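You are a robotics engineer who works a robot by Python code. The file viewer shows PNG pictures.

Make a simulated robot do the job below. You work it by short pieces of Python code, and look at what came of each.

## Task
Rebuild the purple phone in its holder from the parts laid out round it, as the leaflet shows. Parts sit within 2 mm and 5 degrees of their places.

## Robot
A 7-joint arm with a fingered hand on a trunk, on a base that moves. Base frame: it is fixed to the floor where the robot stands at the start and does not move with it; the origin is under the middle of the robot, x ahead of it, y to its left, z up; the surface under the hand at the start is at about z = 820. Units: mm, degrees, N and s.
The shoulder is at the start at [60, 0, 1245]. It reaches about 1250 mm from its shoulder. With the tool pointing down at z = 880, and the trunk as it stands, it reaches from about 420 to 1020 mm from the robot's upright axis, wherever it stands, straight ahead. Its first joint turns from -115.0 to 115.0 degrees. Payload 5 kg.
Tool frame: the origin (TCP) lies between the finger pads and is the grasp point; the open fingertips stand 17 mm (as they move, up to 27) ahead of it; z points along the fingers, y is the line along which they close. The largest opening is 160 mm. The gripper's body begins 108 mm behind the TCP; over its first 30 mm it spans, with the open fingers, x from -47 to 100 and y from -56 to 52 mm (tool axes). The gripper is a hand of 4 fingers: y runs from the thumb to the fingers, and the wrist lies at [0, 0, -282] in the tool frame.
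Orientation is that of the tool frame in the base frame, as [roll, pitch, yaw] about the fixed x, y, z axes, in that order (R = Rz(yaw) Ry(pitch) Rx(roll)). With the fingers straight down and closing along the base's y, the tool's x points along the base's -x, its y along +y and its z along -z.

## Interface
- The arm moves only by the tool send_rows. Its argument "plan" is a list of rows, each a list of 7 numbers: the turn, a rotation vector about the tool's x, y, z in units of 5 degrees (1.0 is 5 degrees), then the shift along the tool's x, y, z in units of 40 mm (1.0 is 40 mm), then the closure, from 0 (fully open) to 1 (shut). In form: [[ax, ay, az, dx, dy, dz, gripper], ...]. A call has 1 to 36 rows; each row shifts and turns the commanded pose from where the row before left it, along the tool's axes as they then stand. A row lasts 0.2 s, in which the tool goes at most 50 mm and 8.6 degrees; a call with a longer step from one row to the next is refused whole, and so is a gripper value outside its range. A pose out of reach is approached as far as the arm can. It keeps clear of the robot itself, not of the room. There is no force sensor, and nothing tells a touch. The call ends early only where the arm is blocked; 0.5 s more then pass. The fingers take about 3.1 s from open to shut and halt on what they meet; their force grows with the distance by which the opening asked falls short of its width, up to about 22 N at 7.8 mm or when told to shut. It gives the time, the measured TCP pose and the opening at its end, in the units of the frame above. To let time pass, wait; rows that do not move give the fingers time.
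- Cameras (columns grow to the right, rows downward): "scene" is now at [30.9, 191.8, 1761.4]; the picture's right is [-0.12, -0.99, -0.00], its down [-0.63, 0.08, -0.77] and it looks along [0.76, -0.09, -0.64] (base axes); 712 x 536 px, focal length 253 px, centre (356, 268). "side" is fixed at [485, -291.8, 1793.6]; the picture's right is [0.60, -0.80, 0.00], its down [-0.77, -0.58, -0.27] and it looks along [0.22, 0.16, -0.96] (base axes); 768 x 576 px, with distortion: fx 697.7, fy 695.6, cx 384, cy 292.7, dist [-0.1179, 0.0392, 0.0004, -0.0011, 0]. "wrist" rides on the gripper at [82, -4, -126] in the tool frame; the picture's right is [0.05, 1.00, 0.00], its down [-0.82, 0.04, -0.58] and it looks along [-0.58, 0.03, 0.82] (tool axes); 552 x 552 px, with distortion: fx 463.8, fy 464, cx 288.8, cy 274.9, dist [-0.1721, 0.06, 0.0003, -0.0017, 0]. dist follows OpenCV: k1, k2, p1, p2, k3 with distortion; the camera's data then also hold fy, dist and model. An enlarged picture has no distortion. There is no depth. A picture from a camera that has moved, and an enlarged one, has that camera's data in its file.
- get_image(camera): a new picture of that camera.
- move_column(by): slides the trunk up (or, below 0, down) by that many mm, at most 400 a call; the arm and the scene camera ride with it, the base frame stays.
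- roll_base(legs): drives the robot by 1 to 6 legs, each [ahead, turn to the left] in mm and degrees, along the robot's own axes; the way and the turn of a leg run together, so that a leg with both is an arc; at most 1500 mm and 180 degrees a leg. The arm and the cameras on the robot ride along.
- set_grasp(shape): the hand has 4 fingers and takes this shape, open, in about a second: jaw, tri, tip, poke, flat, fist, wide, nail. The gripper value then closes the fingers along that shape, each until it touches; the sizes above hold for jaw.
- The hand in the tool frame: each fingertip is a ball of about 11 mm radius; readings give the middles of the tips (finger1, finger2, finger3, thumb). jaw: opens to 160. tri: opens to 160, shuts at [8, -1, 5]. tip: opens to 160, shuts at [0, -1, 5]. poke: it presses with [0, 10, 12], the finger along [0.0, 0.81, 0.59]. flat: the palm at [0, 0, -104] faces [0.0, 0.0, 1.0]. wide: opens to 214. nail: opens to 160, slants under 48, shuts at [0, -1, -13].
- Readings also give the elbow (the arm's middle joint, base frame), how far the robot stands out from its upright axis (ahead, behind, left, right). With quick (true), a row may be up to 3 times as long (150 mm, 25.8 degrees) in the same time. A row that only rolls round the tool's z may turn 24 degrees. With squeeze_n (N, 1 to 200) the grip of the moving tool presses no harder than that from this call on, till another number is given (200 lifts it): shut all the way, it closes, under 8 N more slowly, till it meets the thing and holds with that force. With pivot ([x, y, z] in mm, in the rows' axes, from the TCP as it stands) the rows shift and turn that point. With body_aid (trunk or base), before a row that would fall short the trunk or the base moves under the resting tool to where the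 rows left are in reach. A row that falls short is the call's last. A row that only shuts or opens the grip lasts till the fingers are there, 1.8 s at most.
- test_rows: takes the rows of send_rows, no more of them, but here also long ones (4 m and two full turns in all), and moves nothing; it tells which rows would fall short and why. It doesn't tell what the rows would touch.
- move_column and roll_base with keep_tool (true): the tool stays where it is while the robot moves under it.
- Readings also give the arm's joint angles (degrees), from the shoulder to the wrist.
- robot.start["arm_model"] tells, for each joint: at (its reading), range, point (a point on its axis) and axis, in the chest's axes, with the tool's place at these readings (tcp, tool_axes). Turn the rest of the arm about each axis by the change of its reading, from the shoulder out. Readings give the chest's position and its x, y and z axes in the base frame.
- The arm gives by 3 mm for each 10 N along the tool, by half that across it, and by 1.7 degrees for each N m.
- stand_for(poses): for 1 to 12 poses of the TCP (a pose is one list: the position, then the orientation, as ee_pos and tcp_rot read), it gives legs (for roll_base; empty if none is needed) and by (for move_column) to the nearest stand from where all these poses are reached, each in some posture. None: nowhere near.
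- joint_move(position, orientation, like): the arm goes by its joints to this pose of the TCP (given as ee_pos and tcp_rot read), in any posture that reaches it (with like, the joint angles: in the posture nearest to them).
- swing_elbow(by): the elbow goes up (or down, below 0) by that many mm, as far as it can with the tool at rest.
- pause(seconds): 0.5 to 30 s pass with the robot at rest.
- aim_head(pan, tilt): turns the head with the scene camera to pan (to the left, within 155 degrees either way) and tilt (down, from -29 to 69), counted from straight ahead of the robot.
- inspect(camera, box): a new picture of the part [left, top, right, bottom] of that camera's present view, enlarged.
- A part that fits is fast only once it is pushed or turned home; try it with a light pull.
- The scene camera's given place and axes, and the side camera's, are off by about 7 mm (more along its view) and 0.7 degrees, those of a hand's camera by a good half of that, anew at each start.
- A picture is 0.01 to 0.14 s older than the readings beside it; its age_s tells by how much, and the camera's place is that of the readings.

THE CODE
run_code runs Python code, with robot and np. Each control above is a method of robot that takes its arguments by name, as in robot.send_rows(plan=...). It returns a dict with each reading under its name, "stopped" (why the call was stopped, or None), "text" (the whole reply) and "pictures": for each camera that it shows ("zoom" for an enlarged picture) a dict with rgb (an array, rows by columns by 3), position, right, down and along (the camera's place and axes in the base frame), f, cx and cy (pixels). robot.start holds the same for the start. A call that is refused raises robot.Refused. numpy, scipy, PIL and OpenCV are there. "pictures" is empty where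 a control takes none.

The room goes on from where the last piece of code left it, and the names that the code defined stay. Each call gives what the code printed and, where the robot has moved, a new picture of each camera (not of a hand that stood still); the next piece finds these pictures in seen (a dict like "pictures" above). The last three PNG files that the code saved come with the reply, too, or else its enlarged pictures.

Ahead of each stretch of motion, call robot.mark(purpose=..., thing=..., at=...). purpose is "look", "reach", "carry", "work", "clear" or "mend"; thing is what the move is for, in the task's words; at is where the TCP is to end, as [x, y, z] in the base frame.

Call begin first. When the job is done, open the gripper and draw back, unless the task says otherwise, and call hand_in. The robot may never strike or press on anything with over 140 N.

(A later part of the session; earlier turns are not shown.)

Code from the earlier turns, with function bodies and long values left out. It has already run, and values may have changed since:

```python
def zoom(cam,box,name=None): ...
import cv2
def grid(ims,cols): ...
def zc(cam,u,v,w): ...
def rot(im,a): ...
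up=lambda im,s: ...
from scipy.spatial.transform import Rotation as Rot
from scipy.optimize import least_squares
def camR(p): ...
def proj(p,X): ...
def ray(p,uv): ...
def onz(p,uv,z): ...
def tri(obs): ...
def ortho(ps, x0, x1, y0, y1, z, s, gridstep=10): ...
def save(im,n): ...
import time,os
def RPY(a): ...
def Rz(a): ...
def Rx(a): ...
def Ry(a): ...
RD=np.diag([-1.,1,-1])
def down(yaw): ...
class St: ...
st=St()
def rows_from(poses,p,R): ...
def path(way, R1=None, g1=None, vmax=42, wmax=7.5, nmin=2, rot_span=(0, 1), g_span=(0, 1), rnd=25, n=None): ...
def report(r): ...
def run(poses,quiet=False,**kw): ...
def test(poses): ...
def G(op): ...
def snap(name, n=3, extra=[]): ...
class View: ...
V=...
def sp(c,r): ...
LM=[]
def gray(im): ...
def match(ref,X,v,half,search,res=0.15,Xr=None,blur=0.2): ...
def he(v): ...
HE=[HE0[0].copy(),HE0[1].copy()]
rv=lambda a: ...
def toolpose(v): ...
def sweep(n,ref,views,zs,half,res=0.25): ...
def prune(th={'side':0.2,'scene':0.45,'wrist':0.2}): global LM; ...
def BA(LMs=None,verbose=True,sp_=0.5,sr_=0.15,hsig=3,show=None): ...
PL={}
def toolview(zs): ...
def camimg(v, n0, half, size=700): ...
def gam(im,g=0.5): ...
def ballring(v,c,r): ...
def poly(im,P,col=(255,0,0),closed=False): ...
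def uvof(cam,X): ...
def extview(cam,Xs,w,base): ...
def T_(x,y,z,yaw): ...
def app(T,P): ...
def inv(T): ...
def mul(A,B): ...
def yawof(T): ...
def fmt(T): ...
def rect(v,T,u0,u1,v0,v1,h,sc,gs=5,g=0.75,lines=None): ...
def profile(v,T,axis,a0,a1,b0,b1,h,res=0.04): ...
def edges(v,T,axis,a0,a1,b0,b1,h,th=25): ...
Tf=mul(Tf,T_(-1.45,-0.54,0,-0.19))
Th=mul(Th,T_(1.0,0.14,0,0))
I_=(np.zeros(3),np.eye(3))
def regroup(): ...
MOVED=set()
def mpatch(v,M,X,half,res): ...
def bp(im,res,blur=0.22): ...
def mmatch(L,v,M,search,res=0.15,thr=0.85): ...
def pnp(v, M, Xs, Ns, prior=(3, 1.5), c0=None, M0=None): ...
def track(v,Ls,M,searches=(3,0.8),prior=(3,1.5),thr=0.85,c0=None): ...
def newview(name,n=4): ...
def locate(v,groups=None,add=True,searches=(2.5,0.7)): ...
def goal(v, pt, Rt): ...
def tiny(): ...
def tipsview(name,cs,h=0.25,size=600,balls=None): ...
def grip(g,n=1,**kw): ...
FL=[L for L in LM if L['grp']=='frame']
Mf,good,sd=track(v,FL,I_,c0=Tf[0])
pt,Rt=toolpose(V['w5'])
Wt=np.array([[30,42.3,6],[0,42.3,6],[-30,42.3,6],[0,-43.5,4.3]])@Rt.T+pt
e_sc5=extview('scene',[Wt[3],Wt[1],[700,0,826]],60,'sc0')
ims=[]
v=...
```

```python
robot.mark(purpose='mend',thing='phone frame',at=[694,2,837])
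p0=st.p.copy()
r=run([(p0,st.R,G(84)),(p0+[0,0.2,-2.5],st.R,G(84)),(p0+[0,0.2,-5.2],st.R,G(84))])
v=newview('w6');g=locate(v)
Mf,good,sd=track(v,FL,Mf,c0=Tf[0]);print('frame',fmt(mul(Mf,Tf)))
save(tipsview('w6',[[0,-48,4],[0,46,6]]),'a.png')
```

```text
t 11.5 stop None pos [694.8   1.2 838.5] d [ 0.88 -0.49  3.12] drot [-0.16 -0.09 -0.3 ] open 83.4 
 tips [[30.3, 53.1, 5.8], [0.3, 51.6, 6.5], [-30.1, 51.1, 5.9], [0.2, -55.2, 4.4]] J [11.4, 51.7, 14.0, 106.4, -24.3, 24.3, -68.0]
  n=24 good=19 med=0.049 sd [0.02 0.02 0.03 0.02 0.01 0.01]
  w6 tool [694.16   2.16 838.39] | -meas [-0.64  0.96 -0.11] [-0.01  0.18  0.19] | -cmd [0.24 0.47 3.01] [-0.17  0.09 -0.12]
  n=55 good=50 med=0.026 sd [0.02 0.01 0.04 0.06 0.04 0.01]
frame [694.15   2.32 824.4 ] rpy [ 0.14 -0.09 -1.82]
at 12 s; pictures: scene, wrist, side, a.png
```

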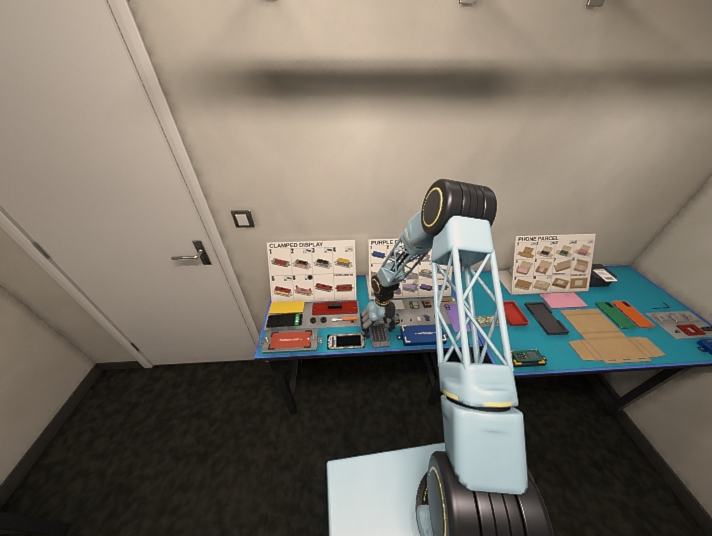

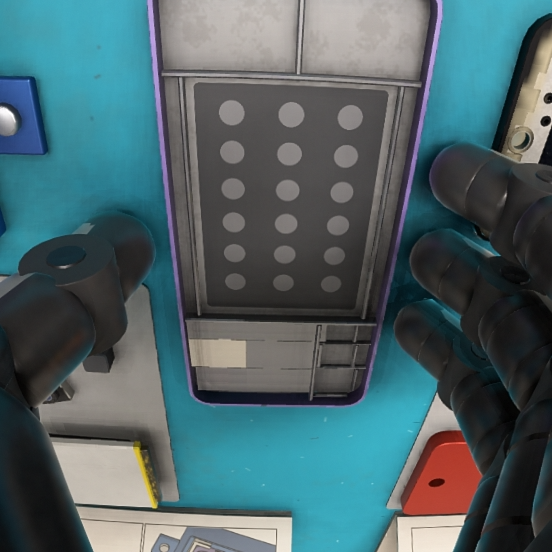

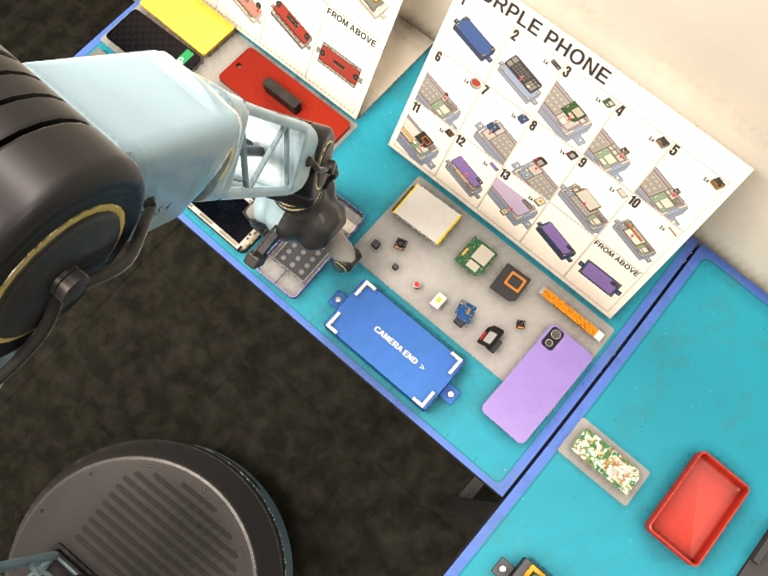

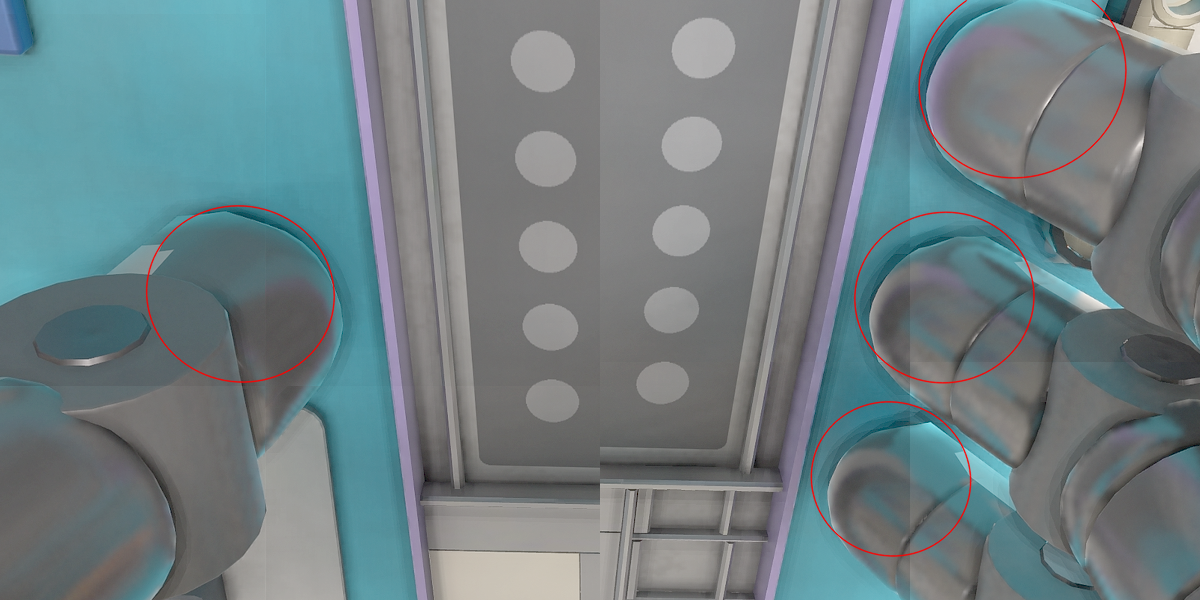

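```python
for dz in np.arange(0,1.01,0.2):
    r=robot.test_rows(plan=[[0,0,0,0,0,dz/40,st.g]]);print(round(dz,1),r['fingertips at the last pose, as now bent (base frame)'])
print(st.p, np.round(app((st.p,st.R),np.array([[30,52,6],[0,52,6],[-30,52,6],[0,-54.5,4.2]])),1))
tiny()
```

```text
0.0 [[666.0, 56.0, 832.0], [696.0, 54.0, 833.0], [726.0, 53.0, 833.0], [692.0, -53.0, 832.0]]
0.2 [[666.0, 56.0, 832.0], [696.0, 54.0, 832.0], [726.0, 53.0, 833.0], [692.0, -53.0, 832.0]]
0.4 [[666.0, 56.0, 832.0], [696.0, 54.0, 832.0], [726.0, 53.0, 832.0], [692.0, -53.0, 831.0]]
0.6 [[666.0, 56.0, 832.0], [696.0, 54.0, 832.0], [726.0, 53.0, 832.0], [692.0, -53.0, 831.0]]
0.8 [[666.0, 56.0, 832.0], [696.0, 54.0, 832.0], [726.0, 53.0, 832.0], [692.0, -53.0, 831.0]]
1.0 [[666.0, 56.0, 831.0], [696.0, 54.0, 832.0], [726.0, 53.0, 832.0], [692.0, -53.0, 831.0]]
[693.91878082   1.68702258 835.37968191] [[665.9  54.9 830.5]
 [695.9  53.8 830.6]
 [725.8  52.7 830.8]
 [692.  -52.7 829.9]]
at 12 s; pictures: scene, wrist, side, t.png
```

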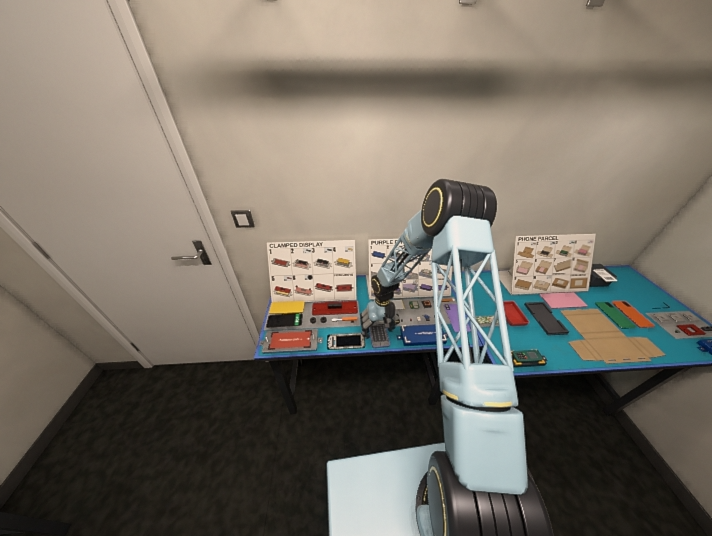

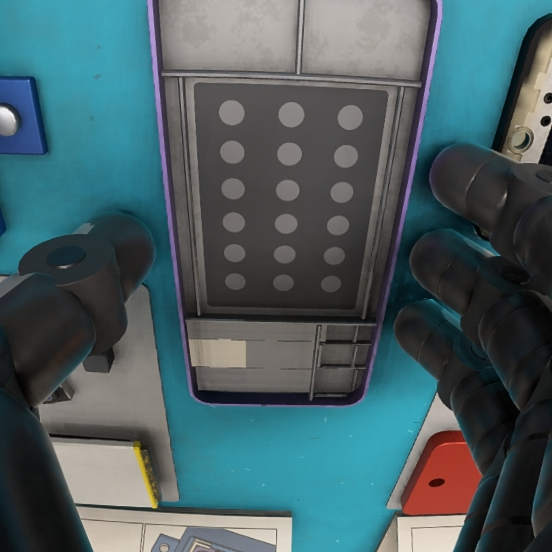

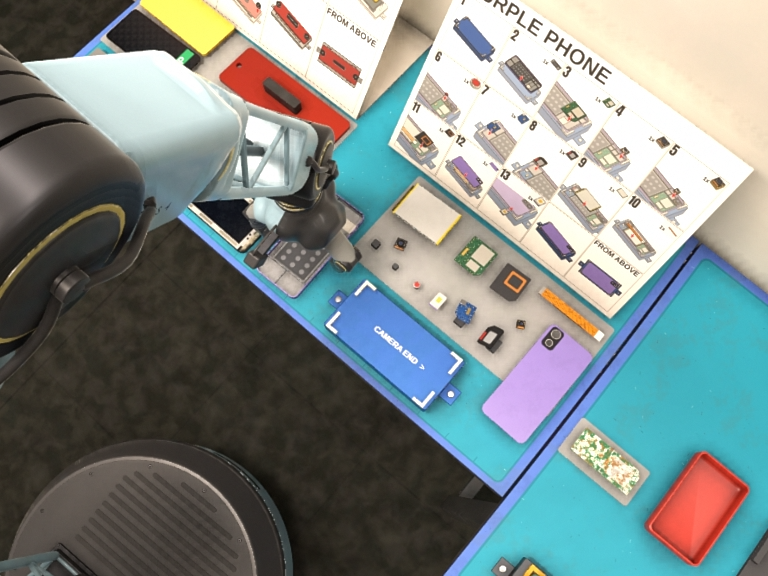

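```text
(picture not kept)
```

```python
rng=np.random.default_rng(1)
def internal(n=24,verbose=True):
    rows=[];out=[]
    for i in range(n):
        a=rng.uniform(-1,1,3)*[10,10,14];d=rng.uniform(-1,1,3)*5
        r=robot.test_rows(plan=[[*map(float,a),*map(float,d),float(st.g)]])
        k=[k for k in r if k.startswith('fingertips')]
        if k: rows.append((rv(a*5),d*40));out.append(r[k[0]])
    out=np.array(out);t0=np.array(st.last['fingertips'],float)
    def f(x):
        R=rv(x[3:6])@st.R;p=st.p+x[:3];t=t0+x[6:].reshape(4,3)
        return np.concatenate([((t@A.T+d)@R.T+p-o).ravel() for (A,d),o in zip(rows,out)])
    so=least_squares(f,np.zeros(18));x=so.x
    if verbose: print('internal - mine',np.round(x[:6],2),'rms %.2f'%np.sqrt((so.fun**2).mean()),'n',len(rows),'tips',np.round(t0+x[6:].reshape(4,3),1).tolist())
    return st.p+x[:3],rv(x[3:6])@st.R,t0+x[6:].reshape(4,3)
t0=time.time();pi_,Ri_,ti_=internal();print(time.time()-t0)
pt,Rt=toolpose(V['w6']);print(pt-pi_,Rot.from_matrix(Rt@Ri_.T).as_rotvec(degrees=True))
tiny()
```

```text
internal - mine [ 0.2   0.16  1.79  0.12 -0.04  0.03] rms 0.28 n 24 tips [[30.0, 53.1, 5.9], [0.1, 52.1, 6.0], [-30.0, 52.0, 5.9], [-0.0, -55.0, 4.0]]
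2.6707592010498047
[0.04214077 0.30913721 1.2224621 ] [-0.29708004  0.12479047 -0.14383794]
at 12 s; pictures: scene, wrist, side, t.png
```

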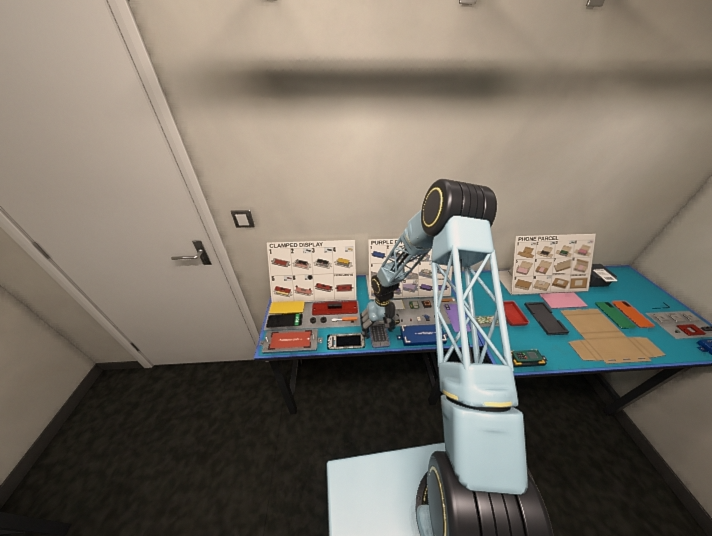

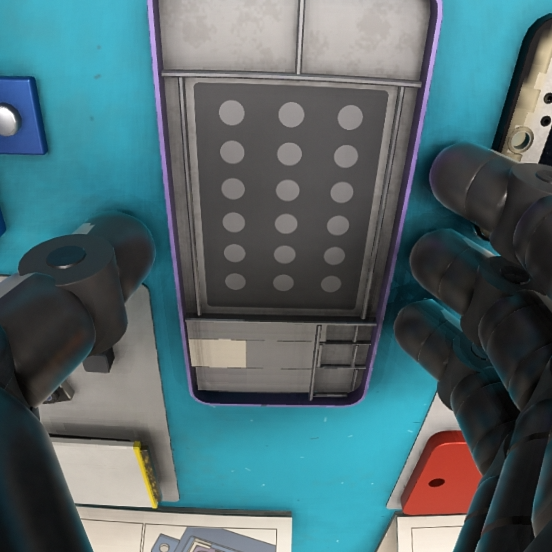

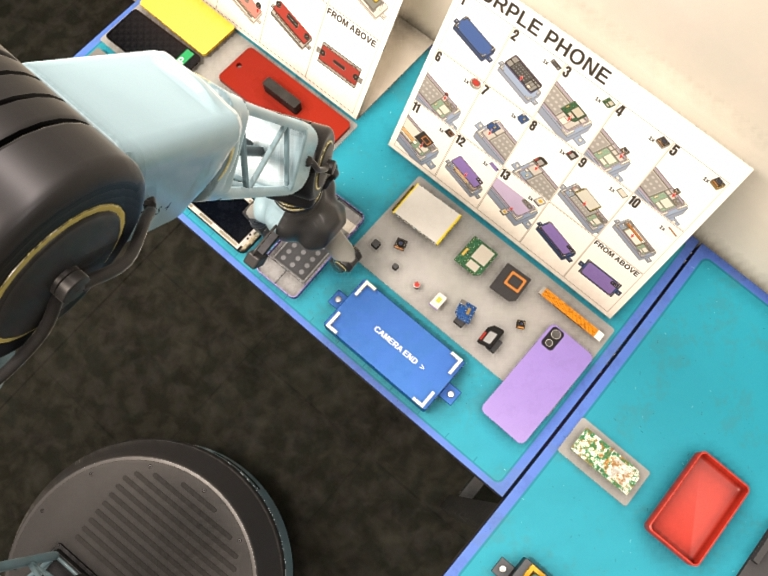

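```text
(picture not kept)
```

```python
st.p,st.R=pi_.copy(),Ri_.copy()
p0=st.p+[0,0.2,-1.5]
r=run([(p0,st.R,st.g),(p0,st.R,1.0)],squeeze_n=10)
v=newview('w7');g=locate(v)
Mf,good,sd=track(v,FL,Mf,c0=Tf[0]);print('frame',fmt(mul(Mf,Tf)))
Hf=mul(inv(toolpose(v)),mul(Mf,Tf));print('in hand',fmt(Hf))
save(tipsview('w7',[[0,-48,4],[0,46,6]]),'a.png')
```

```text
t 13.0 stop None pos [694.3   0.5 839.2] d [ 0.18 -1.55  3.53] drot [-0.68  0.06 -0.13] open 71.7 
 tips [[30.1, 41.8, 6.3], [0.1, 41.9, 7.0], [-30.7, 42.0, 7.1], [-0.9, -53.0, 4.4]] J [11.0, 51.7, 13.6, 106.4, -24.4, 24.3, -67.7]
  n=22 good=18 med=0.046 sd [0.02 0.02 0.03 0.03 0.01 0.01]
  w7 tool [694.25   1.08 838.35] | -meas [-0.05  0.58 -0.85] [-0.03  0.06 -0.07] | -cmd [ 0.13 -0.98  2.68] [-0.71  0.12 -0.2 ]
too few 0
frame [691.89  -1.5  830.34] rpy [ 2.5   1.3  -2.86]
in hand [ 2.29 -2.77  7.96] rpy [-178.28   -1.53 -179.39]
at 13 s; pictures: scene, wrist, side, a.png
```

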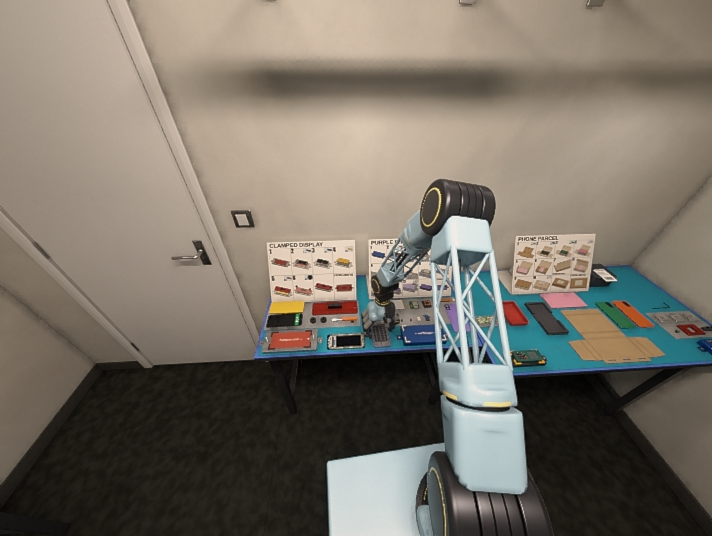

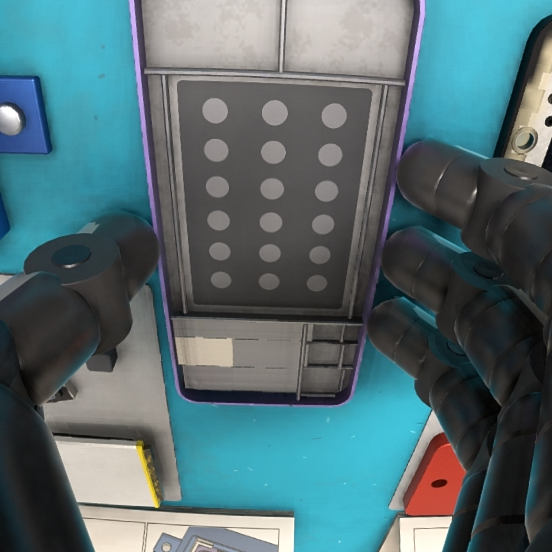

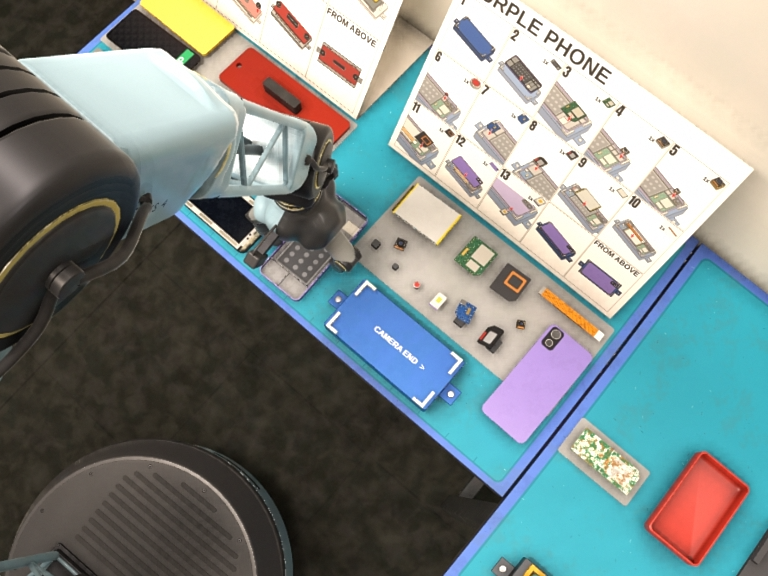

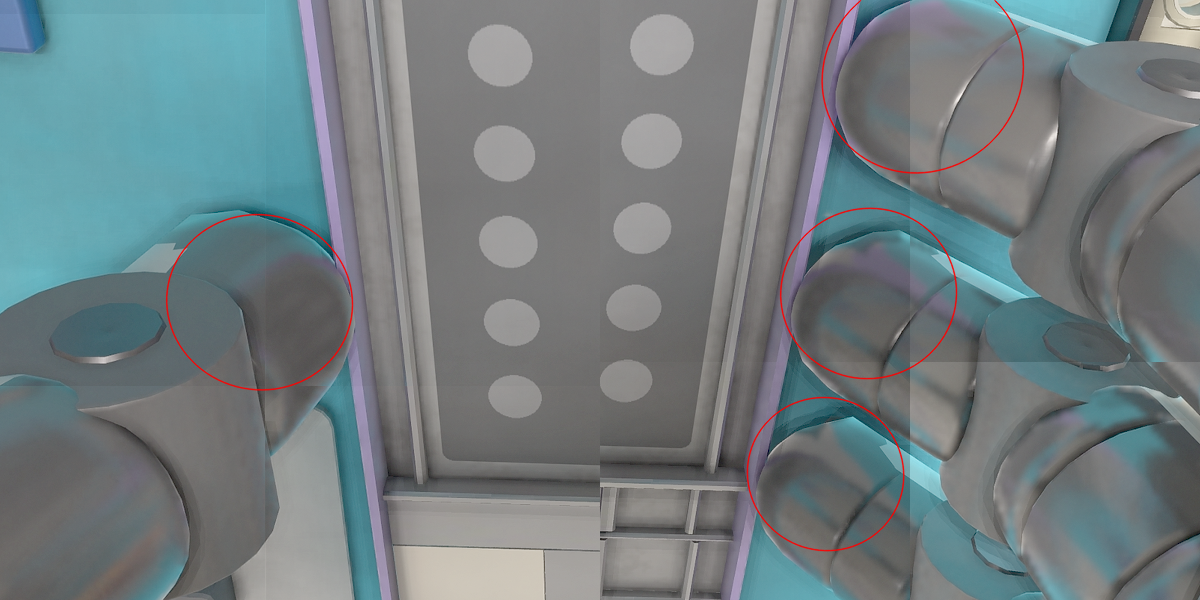

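```python
Mf=(np.array([0.1,-4.5,0]),np.eye(3))
Mf,good,sd=track(v,FL,Mf,c0=Tf[0]);print('frame',fmt(mul(Mf,Tf)))
Hf=mul(inv(toolpose(v)),mul(Mf,Tf));print('in hand',fmt(Hf))
Tt=mul(mul(Th,T_(0,0,14,0)),inv((Hf[0]+[0,2.5,0],Hf[1])));print(fmt(Tt))
robot.mark(purpose='carry',thing='phone frame',at=[float(a) for a in Tt[0]-[0,0,14]])
p0=st.p.copy()
pp=path([p0+[0,0,62],Tt[0]+[0,0,18],Tt[0]],Tt[1],vmax=22,wmax=8.3,rot_span=(0.26,0.9),rnd=22)
print(len(pp),[ (round(q[0][2]),round(yawof((0,q[1]@RD)))) for q in pp])
r=run(pp)
v=newview('w8')
tiny()
```

```text
n=54 good=51 med=0.020 sd [0.02 0.01 0.04 0.06 0.04 0.01]
frame [693.72  -3.97 824.36] rpy [ 0.07 -0.09 -2.22]
in hand [ 0.38 -5.25 13.92] rpy [179.3   -0.15 179.95]
[ 646.12 -186.53  878.4 ] rpy [179.3    0.15  86.15]
26 [(837, -2), (840, -2), (845, -2), (852, -2), (861, -2), (871, -2), (882, -2), (893, -4), (897, -7), (897, -11), (897, -17), (897, -24), (897, -31), (897, -39), (897, -47), (897, -56), (897, -64), (897, -71), (897, -78), (897, -84), (896, -89), (894, -92), (888, -94), (883, -94), (880, -94), (878, -94)]
t 18.4 stop None pos [ 646.6 -186.4  878.6] d [0.48 0.13 0.2 ] drot [-0.05  0.01 -0.25] open 0.1 
 tips [[29.5, 4.8, 3.8], [-0.2, 10.0, 6.5], [-30.6, 2.3, 5.0], [0.1, -8.1, 2.7]] J [14.9, 45.5, -3.5, 110.7, 6.2, 23.2, -19.0]
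at 18 s; pictures: scene, wrist, side, t.png
```

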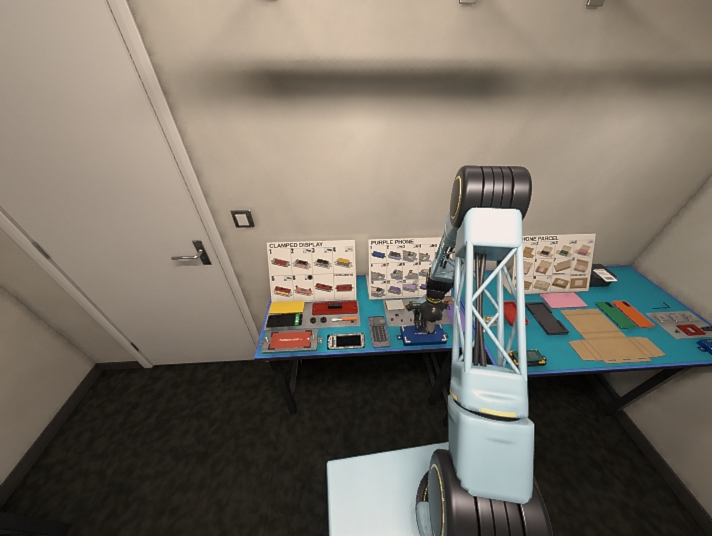

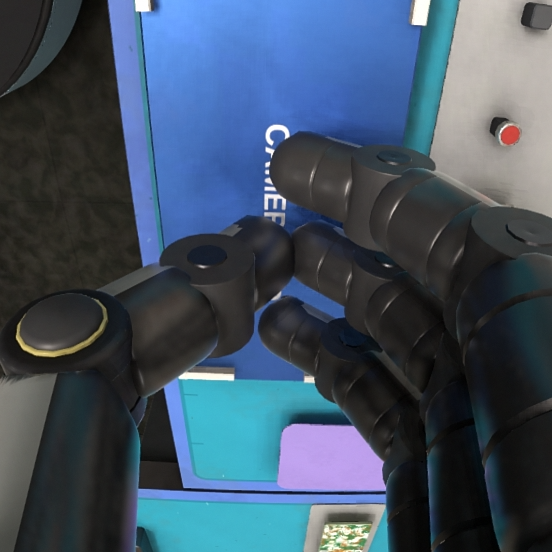

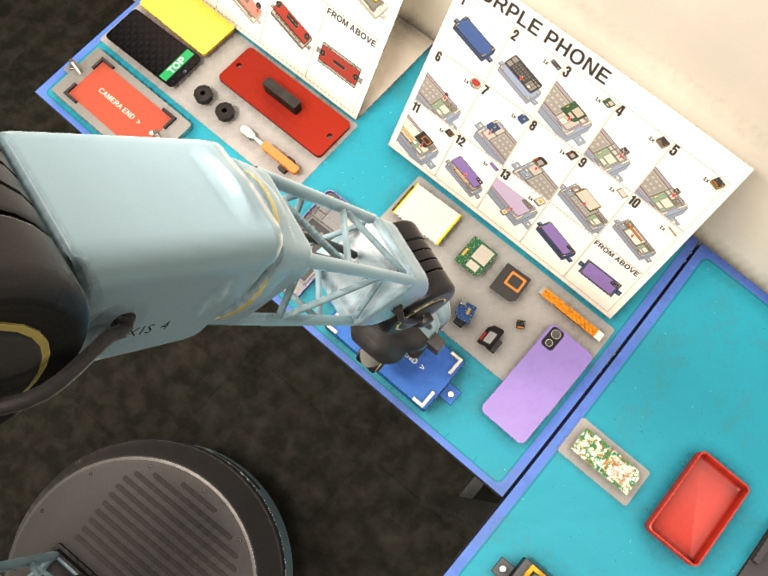

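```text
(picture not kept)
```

```python
v=V['w8'];MOVED.add('frame')
g=locate(v,searches=(6,2.5,0.7))
e=extview('scene',[[694,0,826]],70,'sc0')
pt,Rt=toolpose(v)
e2=extview('scene',[pt+[0,0,10]],50,'sc0')
a=rect(e,Tf,-100,100,-60,60,9.4,5)
im,f=camimg(e2,e2.nrm(pt+[0,0,15]),0.06,800)
tv=toolview(v.zs);im2,f=camimg(tv,tv.nrm(np.array([0,0,0.])),0.3,800)
save(a,'a.png');save(np.hstack([gam(im,0.55),gam(im2,0.5)]),'b.png')
```

```text
n=14 good=12 med=0.062 sd [0.03 0.02 0.05 0.02 0.04 0.01]
  w8 tool [ 647.53 -186.23  878.88] | -meas [0.93 0.17 0.28] [0.19 0.27 0.16] | -cmd [1.41 0.29 0.48] [ 0.14  0.27 -0.09]
at 18 s; pictures: a.png, b.png
```

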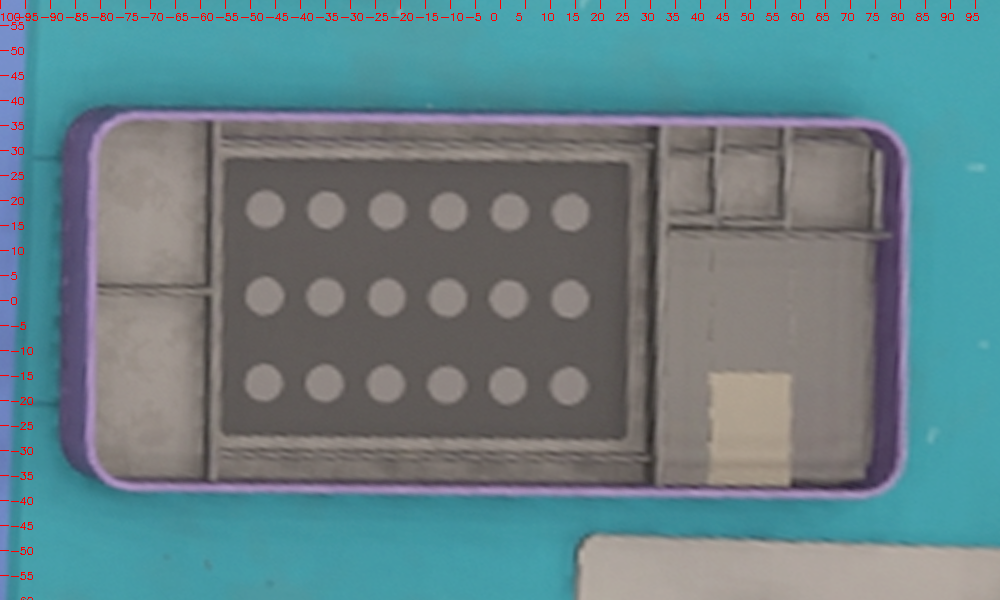

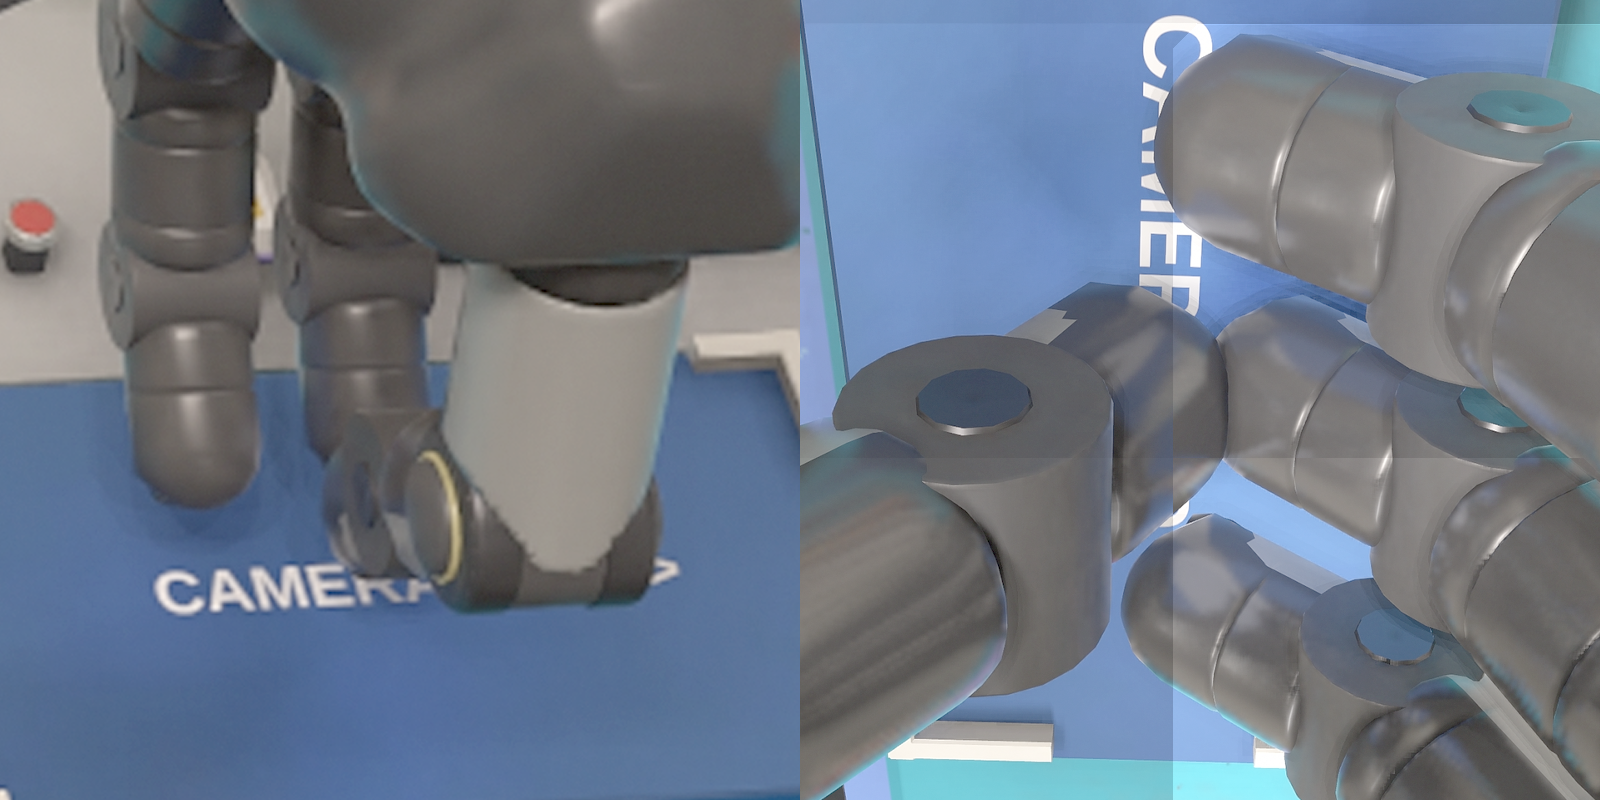

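```python
def addlm(v,ref,x0,x1,y0,y1,zs,n=150,others=(),half=3,zref=None,grp=None,thr=0.85,mind=4):
    zref=PL['table'] if zref is None else zref
    im=v.ortho(x0,x1,y0,y1,zref,4,0);g=gray(im)
    cs=cv2.goodFeaturesToTrack(cv2.GaussianBlur(g,(0,0),1),n,0.001,mind*4,mask=cv2.erode((g>0).astype(np.uint8),np.ones((25,25))),blockSize=7)
    k=0;have=np.array([L['obs'][v.name] for L in LM if v.name in L['obs']]+[[9,9]])
    for c,r_ in cs[:,0]:
        nn=v.nrm([x1-(r_+.5)/4,y1-(c+.5)/4,zref])
        if np.linalg.norm(have-nn,axis=1).min()<0.012: continue
        z,s=sweep(nn,v,[ref],zs,half)
        if s<0.6: continue
        X=v.onz(nn,z);L=dict(X=X,h=half,obs={})
        for o in (ref,)+tuple(others):
            m=match(v,X,o,half,1.0,0.15,blur=0.5 if o.kind=='scene' else 0.25)
            if m and m[1]>thr: L['obs'][o.name]=o.nrm(X+m[0])
        if L['obs']:
            L['obs'][v.name]=nn
            if grp: L['grp']=grp
            LM.append(L);k+=1
    return k
zs=np.r_[np.arange(0,16,0.7),25.9,30.6]+PL['table']
print(addlm(V['w8'],V['side'],590,790,-460,-90,zs,200,(V['w1'],)))
for k in ('w3','w4','w6'): print(addlm(V[k],V['side'],600,890,-110,70,PL['table']+np.array([0,1,8,13.5]),60,(V['w2'],V['w1'])))
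regroup()
for L in LM:
    if L['grp']=='frame':
        for k in ('w5','w6','w7','w8'): L['obs'].pop(k,None)
        if len(L['obs'])<2: L['obs']={}
prune()
HEP=[np.array([0,3.3,5.2]),np.array([3,3,0.05])]
BA(verbose=False);prune();BA()
print(HE[0])
```

```text
20
9
8
9
hand-eye [-1.61  3.99  5.2   0.27  0.06  0.05] sd [0.39 0.39 0.05 0.05 0.05 0.07] {'dots': 823.09, 'holder': 846.35, 'table': 820.44}
side n=265 med 0.028 max 0.20 [ 0.8  6.  -6.5] [-0.25  0.22  0.22]
sc0 n=191 med 0.086 max 0.44 [-6.2  5.2  2.2] [-0.38  0.07 -0.61]
w0 n=31 med 0.028 max 0.15 | -meas [-0.05  0.12 -0.11] [ 0.09 -0.04 -0.03] | -cmd [ 0.75  0.12 -0.01] [ 0.09 -0.04 -0.03]
w1 n=162 med 0.020 max 0.12 | -meas [ 0.46 -0.02  0.78] [ 0.06 -0.09 -0.04] | -cmd [ 0.46 -0.82  1.08] [-0.04  0.01 -0.04]
w2 n=132 med 0.025 max 0.10 | -meas [ 0.15 -0.67 -0.19] [ 0.08 -0.07 -0.03] | -cmd [0.75 0.13 1.41] [-0.11  0.23  0.27]
w3 n=78 med 0.013 max 0.07 | -meas [-0.71 -0.11  0.04] [-0.13  0.02  0.03] | -cmd [0.17 0.21 1.46] [ 0.01  0.01 -0.17]
w4 n=76 med 0.013 max 0.08 | -meas [ 0.6  -0.25 -0.3 ] [-0.15  0.01 -0.05] | -cmd [0.28 0.27 2.22] [-0.    0.   -0.15]
w5 n=18 med 0.017 max 0.03 | -meas [-0.33  0.57 -0.2 ] [-0.02  0.05 -0.05] | -cmd [0.35 0.08 2.62] [ 0.02 -0.05 -0.15]
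w6 n=27 med 0.021 max 0.12 | -meas [-0.34  0.36  0.16] [0.05 0.11 0.14] | -cmd [ 0.54 -0.12  3.28] [-0.11  0.02 -0.17]
w7 n=18 med 0.014 max 0.04 | -meas [ 0.24  0.   -0.56] [ 0.05 -0.   -0.12] | -cmd [ 0.43 -1.55  2.97] [-0.63  0.06 -0.25]
w8 n=27 med 0.031 max 0.11 | -meas [ 0.03 -0.04  0.41] [0.05 0.08 0.14] | -cmd [0.52 0.09 0.61] [-0.01  0.09 -0.11]
[  81.3447831    -2.11092384 -120.45998526]
at 18 s; pictures: none, as the robot has not moved
```

```python
ZT=PL['table']
def pick(es,x): return min(es,key=lambda e:abs(e[0]-x))[0]
Tf=(np.array([694.35,1.6,ZT]),Tf[1]);Th=(np.array([643.9,-185.4,PL['holder']]),Th[1])
for it in range(2):
    vs=[]
    for b in ((-65,-45),(45,65)): vs.append(np.mean([(pick(edges(V[k],Tf,'v',-42,-33,*b,9.4,100),-36.47)+pick(edges(V[k],Tf,'v',33,42,*b,9.4,100),36.47))/2 for k in ('w2',)]))
    u=np.mean([(pick(edges(V[k],Tf,'u',-86,-76,-20,-5,9.4,150),-80.45)+pick(edges(V[k],Tf,'u',76,86,-20,-5,9.4,150),80.45))/2 for k in ('w2','side')])
    print(u,vs);Tf=mul(Tf,T_(u,np.mean(vs),0,np.degrees((vs[1]-vs[0])/110)))
    vs=[(pick(edges(V['side'],Th,'v',-48,-33,*b,4.7,200),-38.43)+pick(edges(V['side'],Th,'v',33,48,*b,4.7,200),38.43))/2 for b in ((-82,-70),(70,82))]
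    u=(pick(edges(V['side'],Th,'u',-92,-76,22,34,4.7,200),-82.4)+pick(edges(V['side'],Th,'u',76,92,22,34,4.7,200),82.4))/2
    print(u,vs);Th=mul(Th,T_(u,np.mean(vs),0,np.degrees((vs[1]-vs[0])/152)))
print(fmt(Tf),fmt(Th))
LM[:]=[L for L in LM if len(L['obs'])>=1];FL=[L for L in LM if L['grp']=='frame']
robot.mark(purpose='mend',thing='phone frame',at=[695,1,838])
tgt=np.array([694.6,0.6,838.3])
pp=path([st.p+[5,20,8],tgt+[0,0,42],tgt],down(-2.3),G(85),vmax=36,wmax=8.4,rot_span=(0,0.8),g_span=(0,0.1),rnd=30)
print(len(pp),[ (np.round(q[0]).tolist(),round(yawof((0,q[1]@RD)))) for q in pp])
r=run(pp)
v=newview('w9');g=locate(v)
Mf=(np.array([0,-1,0.]),np.eye(3));Mf,good,sd=track(v,FL,Mf,c0=Tf[0]);print('frame',fmt(mul(Mf,Tf)))
print('in hand',fmt(mul(inv(toolpose(v)),mul(Mf,Tf))))
tiny()
```

```text
-0.36999999999999744 [np.float64(-0.5700000000000003), np.float64(0.4350000000000023)]
0.46000000000000085 [-0.4450000000000003, -0.5999999999999979]
-0.11500000000000199 [np.float64(0.005000000000002558), np.float64(0.00999999999999801)]
-0.02499999999999858 [-0.004999999999999005, 0.004999999999999005]
[693.86   1.55 820.44] rpy [ 0.    0.   -1.26] [ 643.35 -185.8   846.35] rpy [  0.     0.   -93.85]
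21 [([646.0, -185.0, 879.0], -93), ([647.0, -181.0, 881.0], -90), ([649.0, -175.0, 883.0], -86), ([651.0, -167.0, 885.0], -81), ([654.0, -156.0, 885.0], -74), ([657.0, -144.0, 886.0], -67), ([661.0, -130.0, 885.0], -59), ([664.0, -116.0, 885.0], -51), ([668.0, -101.0, 884.0], -43), ([672.0, -85.0, 883.0], -35), ([676.0, -69.0, 883.0], -28), ([680.0, -54.0, 882.0], -20), ([684.0, -39.0, 882.0], -14), ([688.0, -24.0, 881.0], -9), ([692.0, -11.0, 878.0], -5), ([694.0, -2.0, 871.0], -3), ([695.0, 1.0, 860.0], -2), ([695.0, 1.0, 851.0], -2), ([695.0, 1.0, 844.0], -2), ([695.0, 1.0, 840.0], -2), ([695.0, 1.0, 838.0], -2)]
t 23.0 stop None pos [693.4   0.5 838. ] d [-1.2 -0.1 -0.3] drot [ 0.1 -0.  -0.1] open 84.9 
 tips [[30.2, 52.3, 6.0], [-0.1, 53.8, 6.1], [-30.2, 53.2, 5.6], [-0.2, -54.9, 4.0]] J [10.7, 51.8, 13.8, 106.3, -26.1, 24.9, -65.7]
  n=48 good=41 med=0.032 sd [0.01 0.02 0.02 0.01 0.01 0.01]
  w9 tool [694.54   1.09 838.8 ] | -meas [1.14 0.59 0.8 ] [-0.05 -0.1  -0.03] | -cmd [-0.06  0.49  0.5 ] [ 0.05 -0.1  -0.13]
  n=57 good=53 med=0.017 sd [0.02 0.01 0.04 0.06 0.03 0.01]
frame [693.86   0.4  820.4 ] rpy [ 0.08 -0.06 -1.84]
in hand [ 0.68 -0.74 18.4 ] rpy [-179.97   -0.04  179.41]
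at 23 s; pictures: scene, wrist, side, t.png
```

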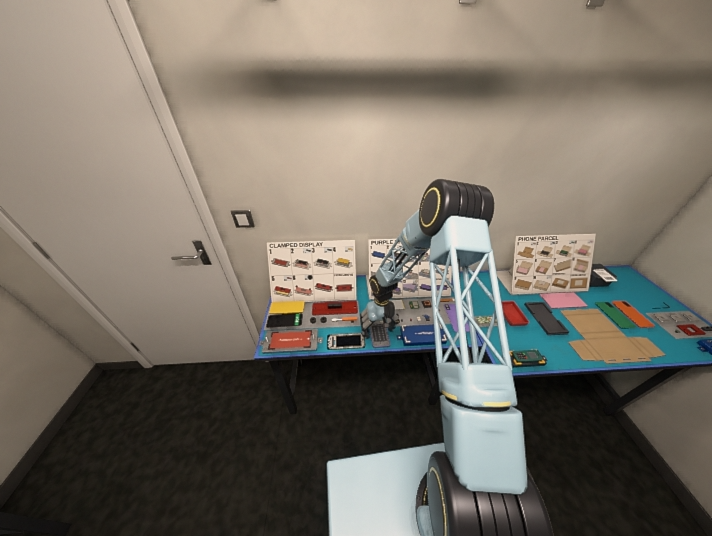

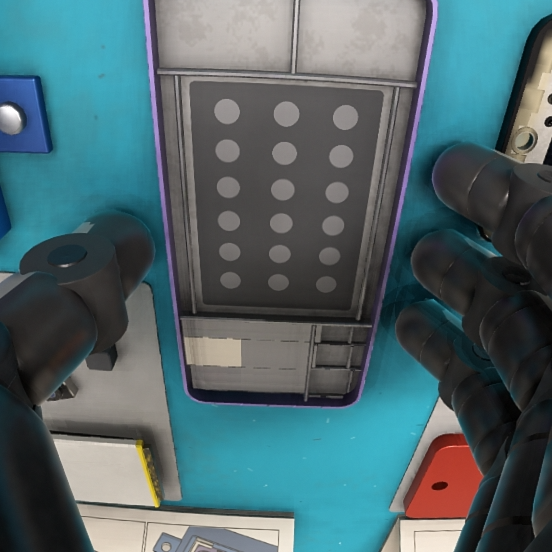

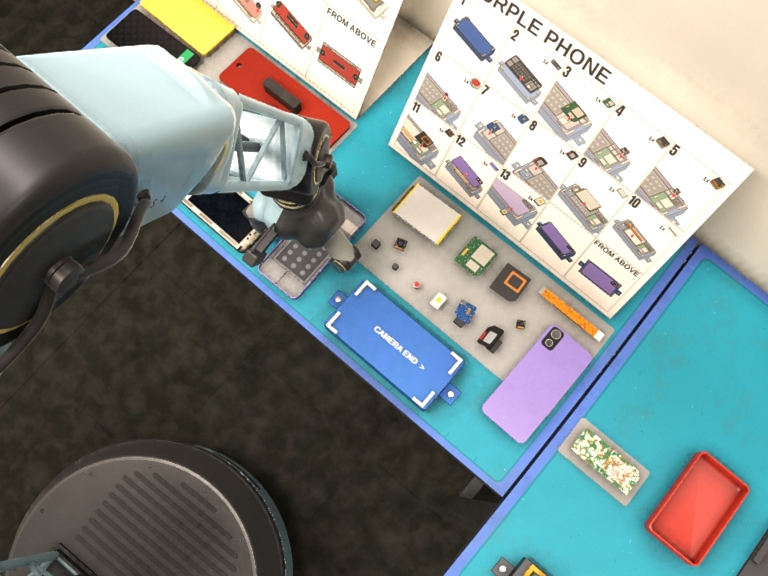

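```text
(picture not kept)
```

```python
def pick(es,x,sg=0): return min([e for e in es if e[1]*sg>=0],key=lambda e:abs(e[0]-x))[0]
for it in range(3):
    vs=[(pick(edges(V['w2'],Tf,'v',-42,-33,*b,9.4,100),-36.47,-1)+pick(edges(V['w2'],Tf,'v',33,42,*b,9.4,100),36.47,1))/2 for b in ((-65,-45),(45,65))]
    u=np.mean([(pick(edges(V[k],Tf,'u',-86,-76,-20,-5,9.4,150),-80.45,-1)+pick(edges(V[k],Tf,'u',76,86,-20,-5,9.4,150),80.45,1))/2 for k in ('w2','side')])
    Tf=mul(Tf,T_(u,np.mean(vs),0,np.degrees((vs[1]-vs[0])/110)))
print(fmt(Tf),u,vs)
p0=st.p+[0,-0.2,-0.9]
r=run([(p0,st.R,st.g),(p0,st.R,1.0)],squeeze_n=4)
v=newview('w10');g=locate(v)
Mf,good,sd=track(v,FL,Mf,c0=Tf[0]);print('frame',fmt(mul(Mf,Tf)))
print('in hand',fmt(mul(inv(toolpose(v)),mul(Mf,Tf))))
tiny()
```

```text
[693.98   0.98 820.44] rpy [ 0.    0.   -1.86] -3.552713678800501e-15 [0.0, 0.004999999999999005]
t 24.3 stop None pos [693.4   0.8 838.1] d [-1.2  0.4  0.7] drot [ 0.29 -0.31 -0.1 ] open 72.9 
 tips [[29.0, 44.7, 6.1], [0.3, 45.5, 7.0], [-30.5, 45.8, 6.1], [0.6, -51.4, 4.9]] J [10.9, 51.8, 14.0, 106.3, -26.0, 24.9, -65.8]
  n=45 good=37 med=0.025 sd [0.01 0.02 0.02 0.01 0.01 0.01]
  w10 tool [694.57   1.49 838.89] | -meas [1.17 0.69 0.79] [-0.03  0.17 -0.05] | -cmd [-0.03  1.09  1.49] [ 0.26 -0.14 -0.15]
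  n=57 good=52 med=0.017 sd [0.02 0.01 0.04 0.06 0.04 0.01]
frame [693.99  -0.22 820.39] rpy [ 0.12 -0.04 -2.71]
in hand [ 0.54 -1.82 18.49] rpy [ 179.85   -0.08 -179.74]
at 24 s; pictures: scene, wrist, side, t.png
```

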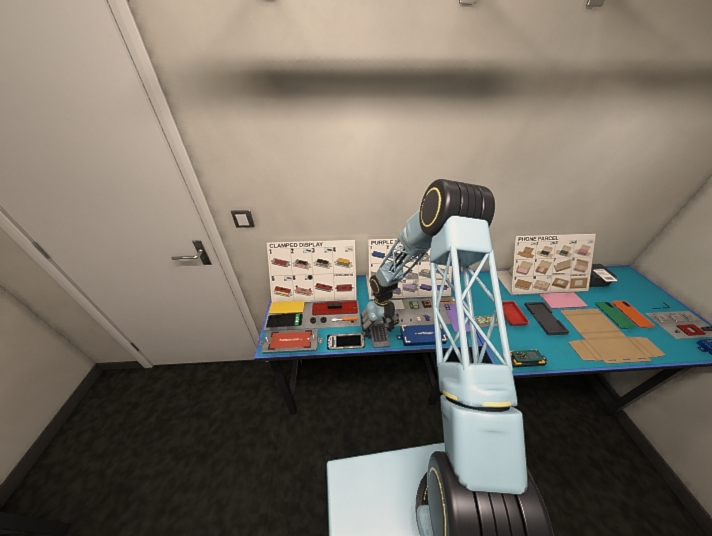

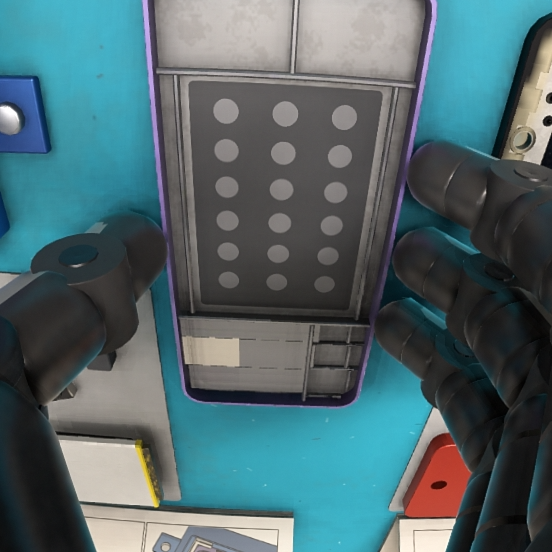

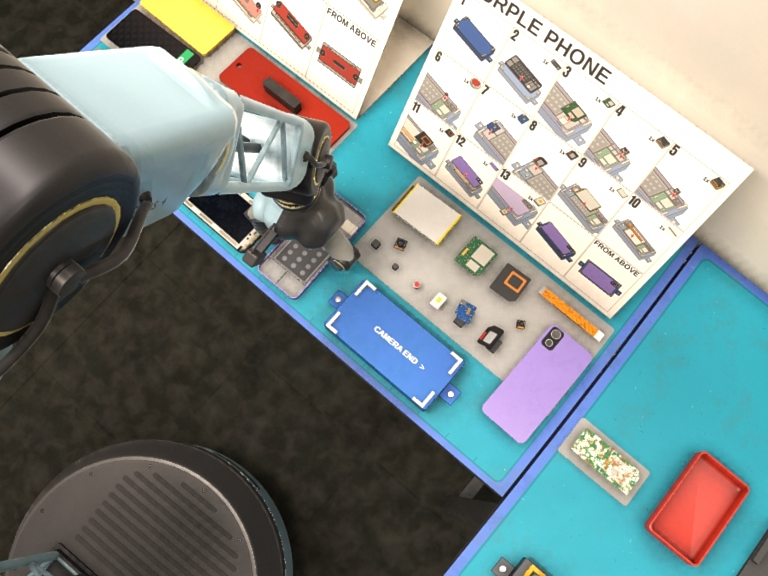

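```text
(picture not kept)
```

```python
robot.mark(purpose='carry',thing='phone frame',at=[644,-186,865])
r=run(path([st.p+[0,0,6]],n=2))
v=newview('w11');g=locate(v)
Mf2,good,sd=track(v,FL,(Mf[0]+[0,0.5,2],Mf[1]),c0=Tf[0],searches=(4,2,0.8),prior=(5,5));print('frame',fmt(mul(Mf2,Tf)))
print('in hand',fmt(mul(inv(toolpose(v)),mul(Mf2,Tf))))
tiny()
```

```text
t 25.2 stop None pos [694.9  -0.3 844.2] d [ 0.3 -0.7  0.8] drot [-0.2  -0.09 -0.1 ] open 65.2 
 tips [[30.3, 43.0, 5.9], [-0.8, 43.2, 8.2], [-30.2, 41.8, 6.3], [-0.8, -46.2, 4.8]] J [10.8, 51.2, 13.9, 106.4, -26.1, 25.4, -65.8]
  n=44 good=38 med=0.022 sd [0.01 0.02 0.02 0.02 0.01 0.01]
  w11 tool [695.01  -0.23 843.9 ] | -meas [ 0.11  0.07 -0.3 ] [ 0.09 -0.02 -0.04] | -cmd [ 0.41 -0.63  0.5 ] [-0.12 -0.12 -0.14]
  n=57 good=51 med=0.016 sd [0.02 0.01 0.04 0.06 0.04 0.01]
frame [694.74  -1.6  820.36] rpy [ 0.06 -0.05 -2.93]
in hand [ 0.26 -1.33 23.54] rpy [-179.83   -0.07 -179.5 ]
at 25 s; pictures: scene, wrist, side, t.png
```

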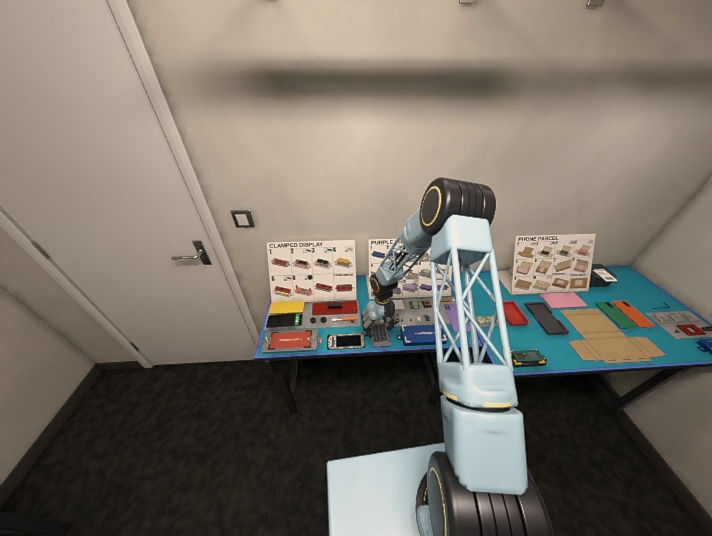

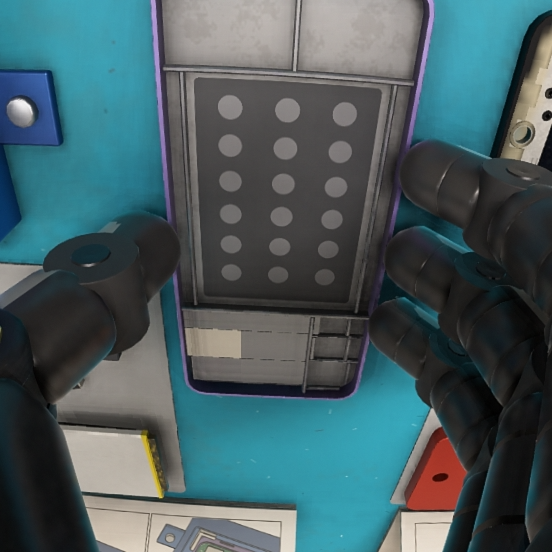

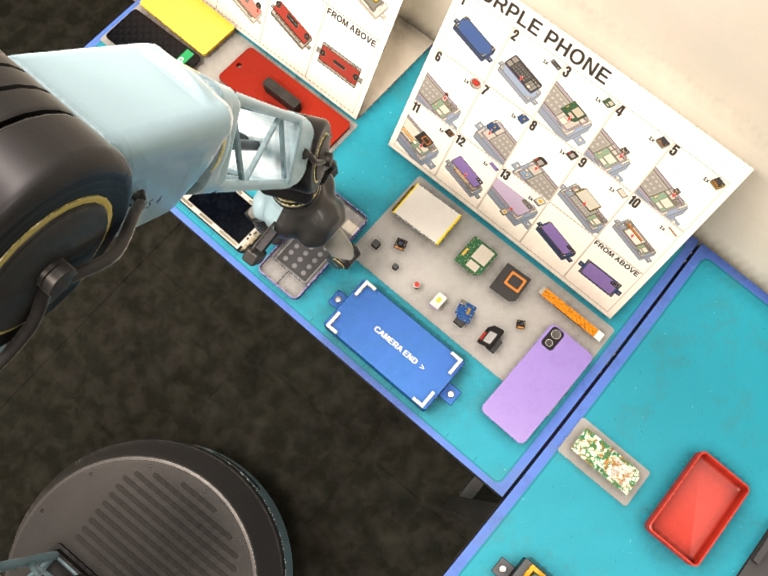

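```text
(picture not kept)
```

```python
pi_,Ri_,ti_=internal(30)
def tipsview(name,cs,h=0.25,size=600,balls=None):
    tv=toolview(V[name].zs);ims=[]
    for c in cs:
        im,f=camimg(tv,tv.nrm(np.array(c,float)),h,size);im=gam(im)
        for t_,rr in zip(V[name].info['tips'] if balls is None else balls,(11,11,11,13)): poly(im,f(ballring(tv,np.array(t_,float),rr)))
        ims.append(im)
    return np.hstack(ims)
save(np.vstack([tipsview('w11',[[0,-48,4],[5,46,6]],0.25,750,ti_),tipsview('w6',[[0,-48,4],[5,46,6]],0.25,750,[[30.0, 53.1, 5.9], [0.1, 52.1, 6.0], [-30.0, 52.0, 5.9], [-0.0, -55.0, 4.0]])]),'a.png')
```

```text
internal - mine [-0.15 -0.06 -0.09 -0.    0.02 -0.03] rms 0.28 n 30 tips [[30.0, 43.0, 5.9], [-0.1, 43.0, 6.9], [-30.0, 41.9, 6.0], [-0.1, -46.0, 5.0]]
at 25 s; pictures: scene, wrist, side, a.png
```

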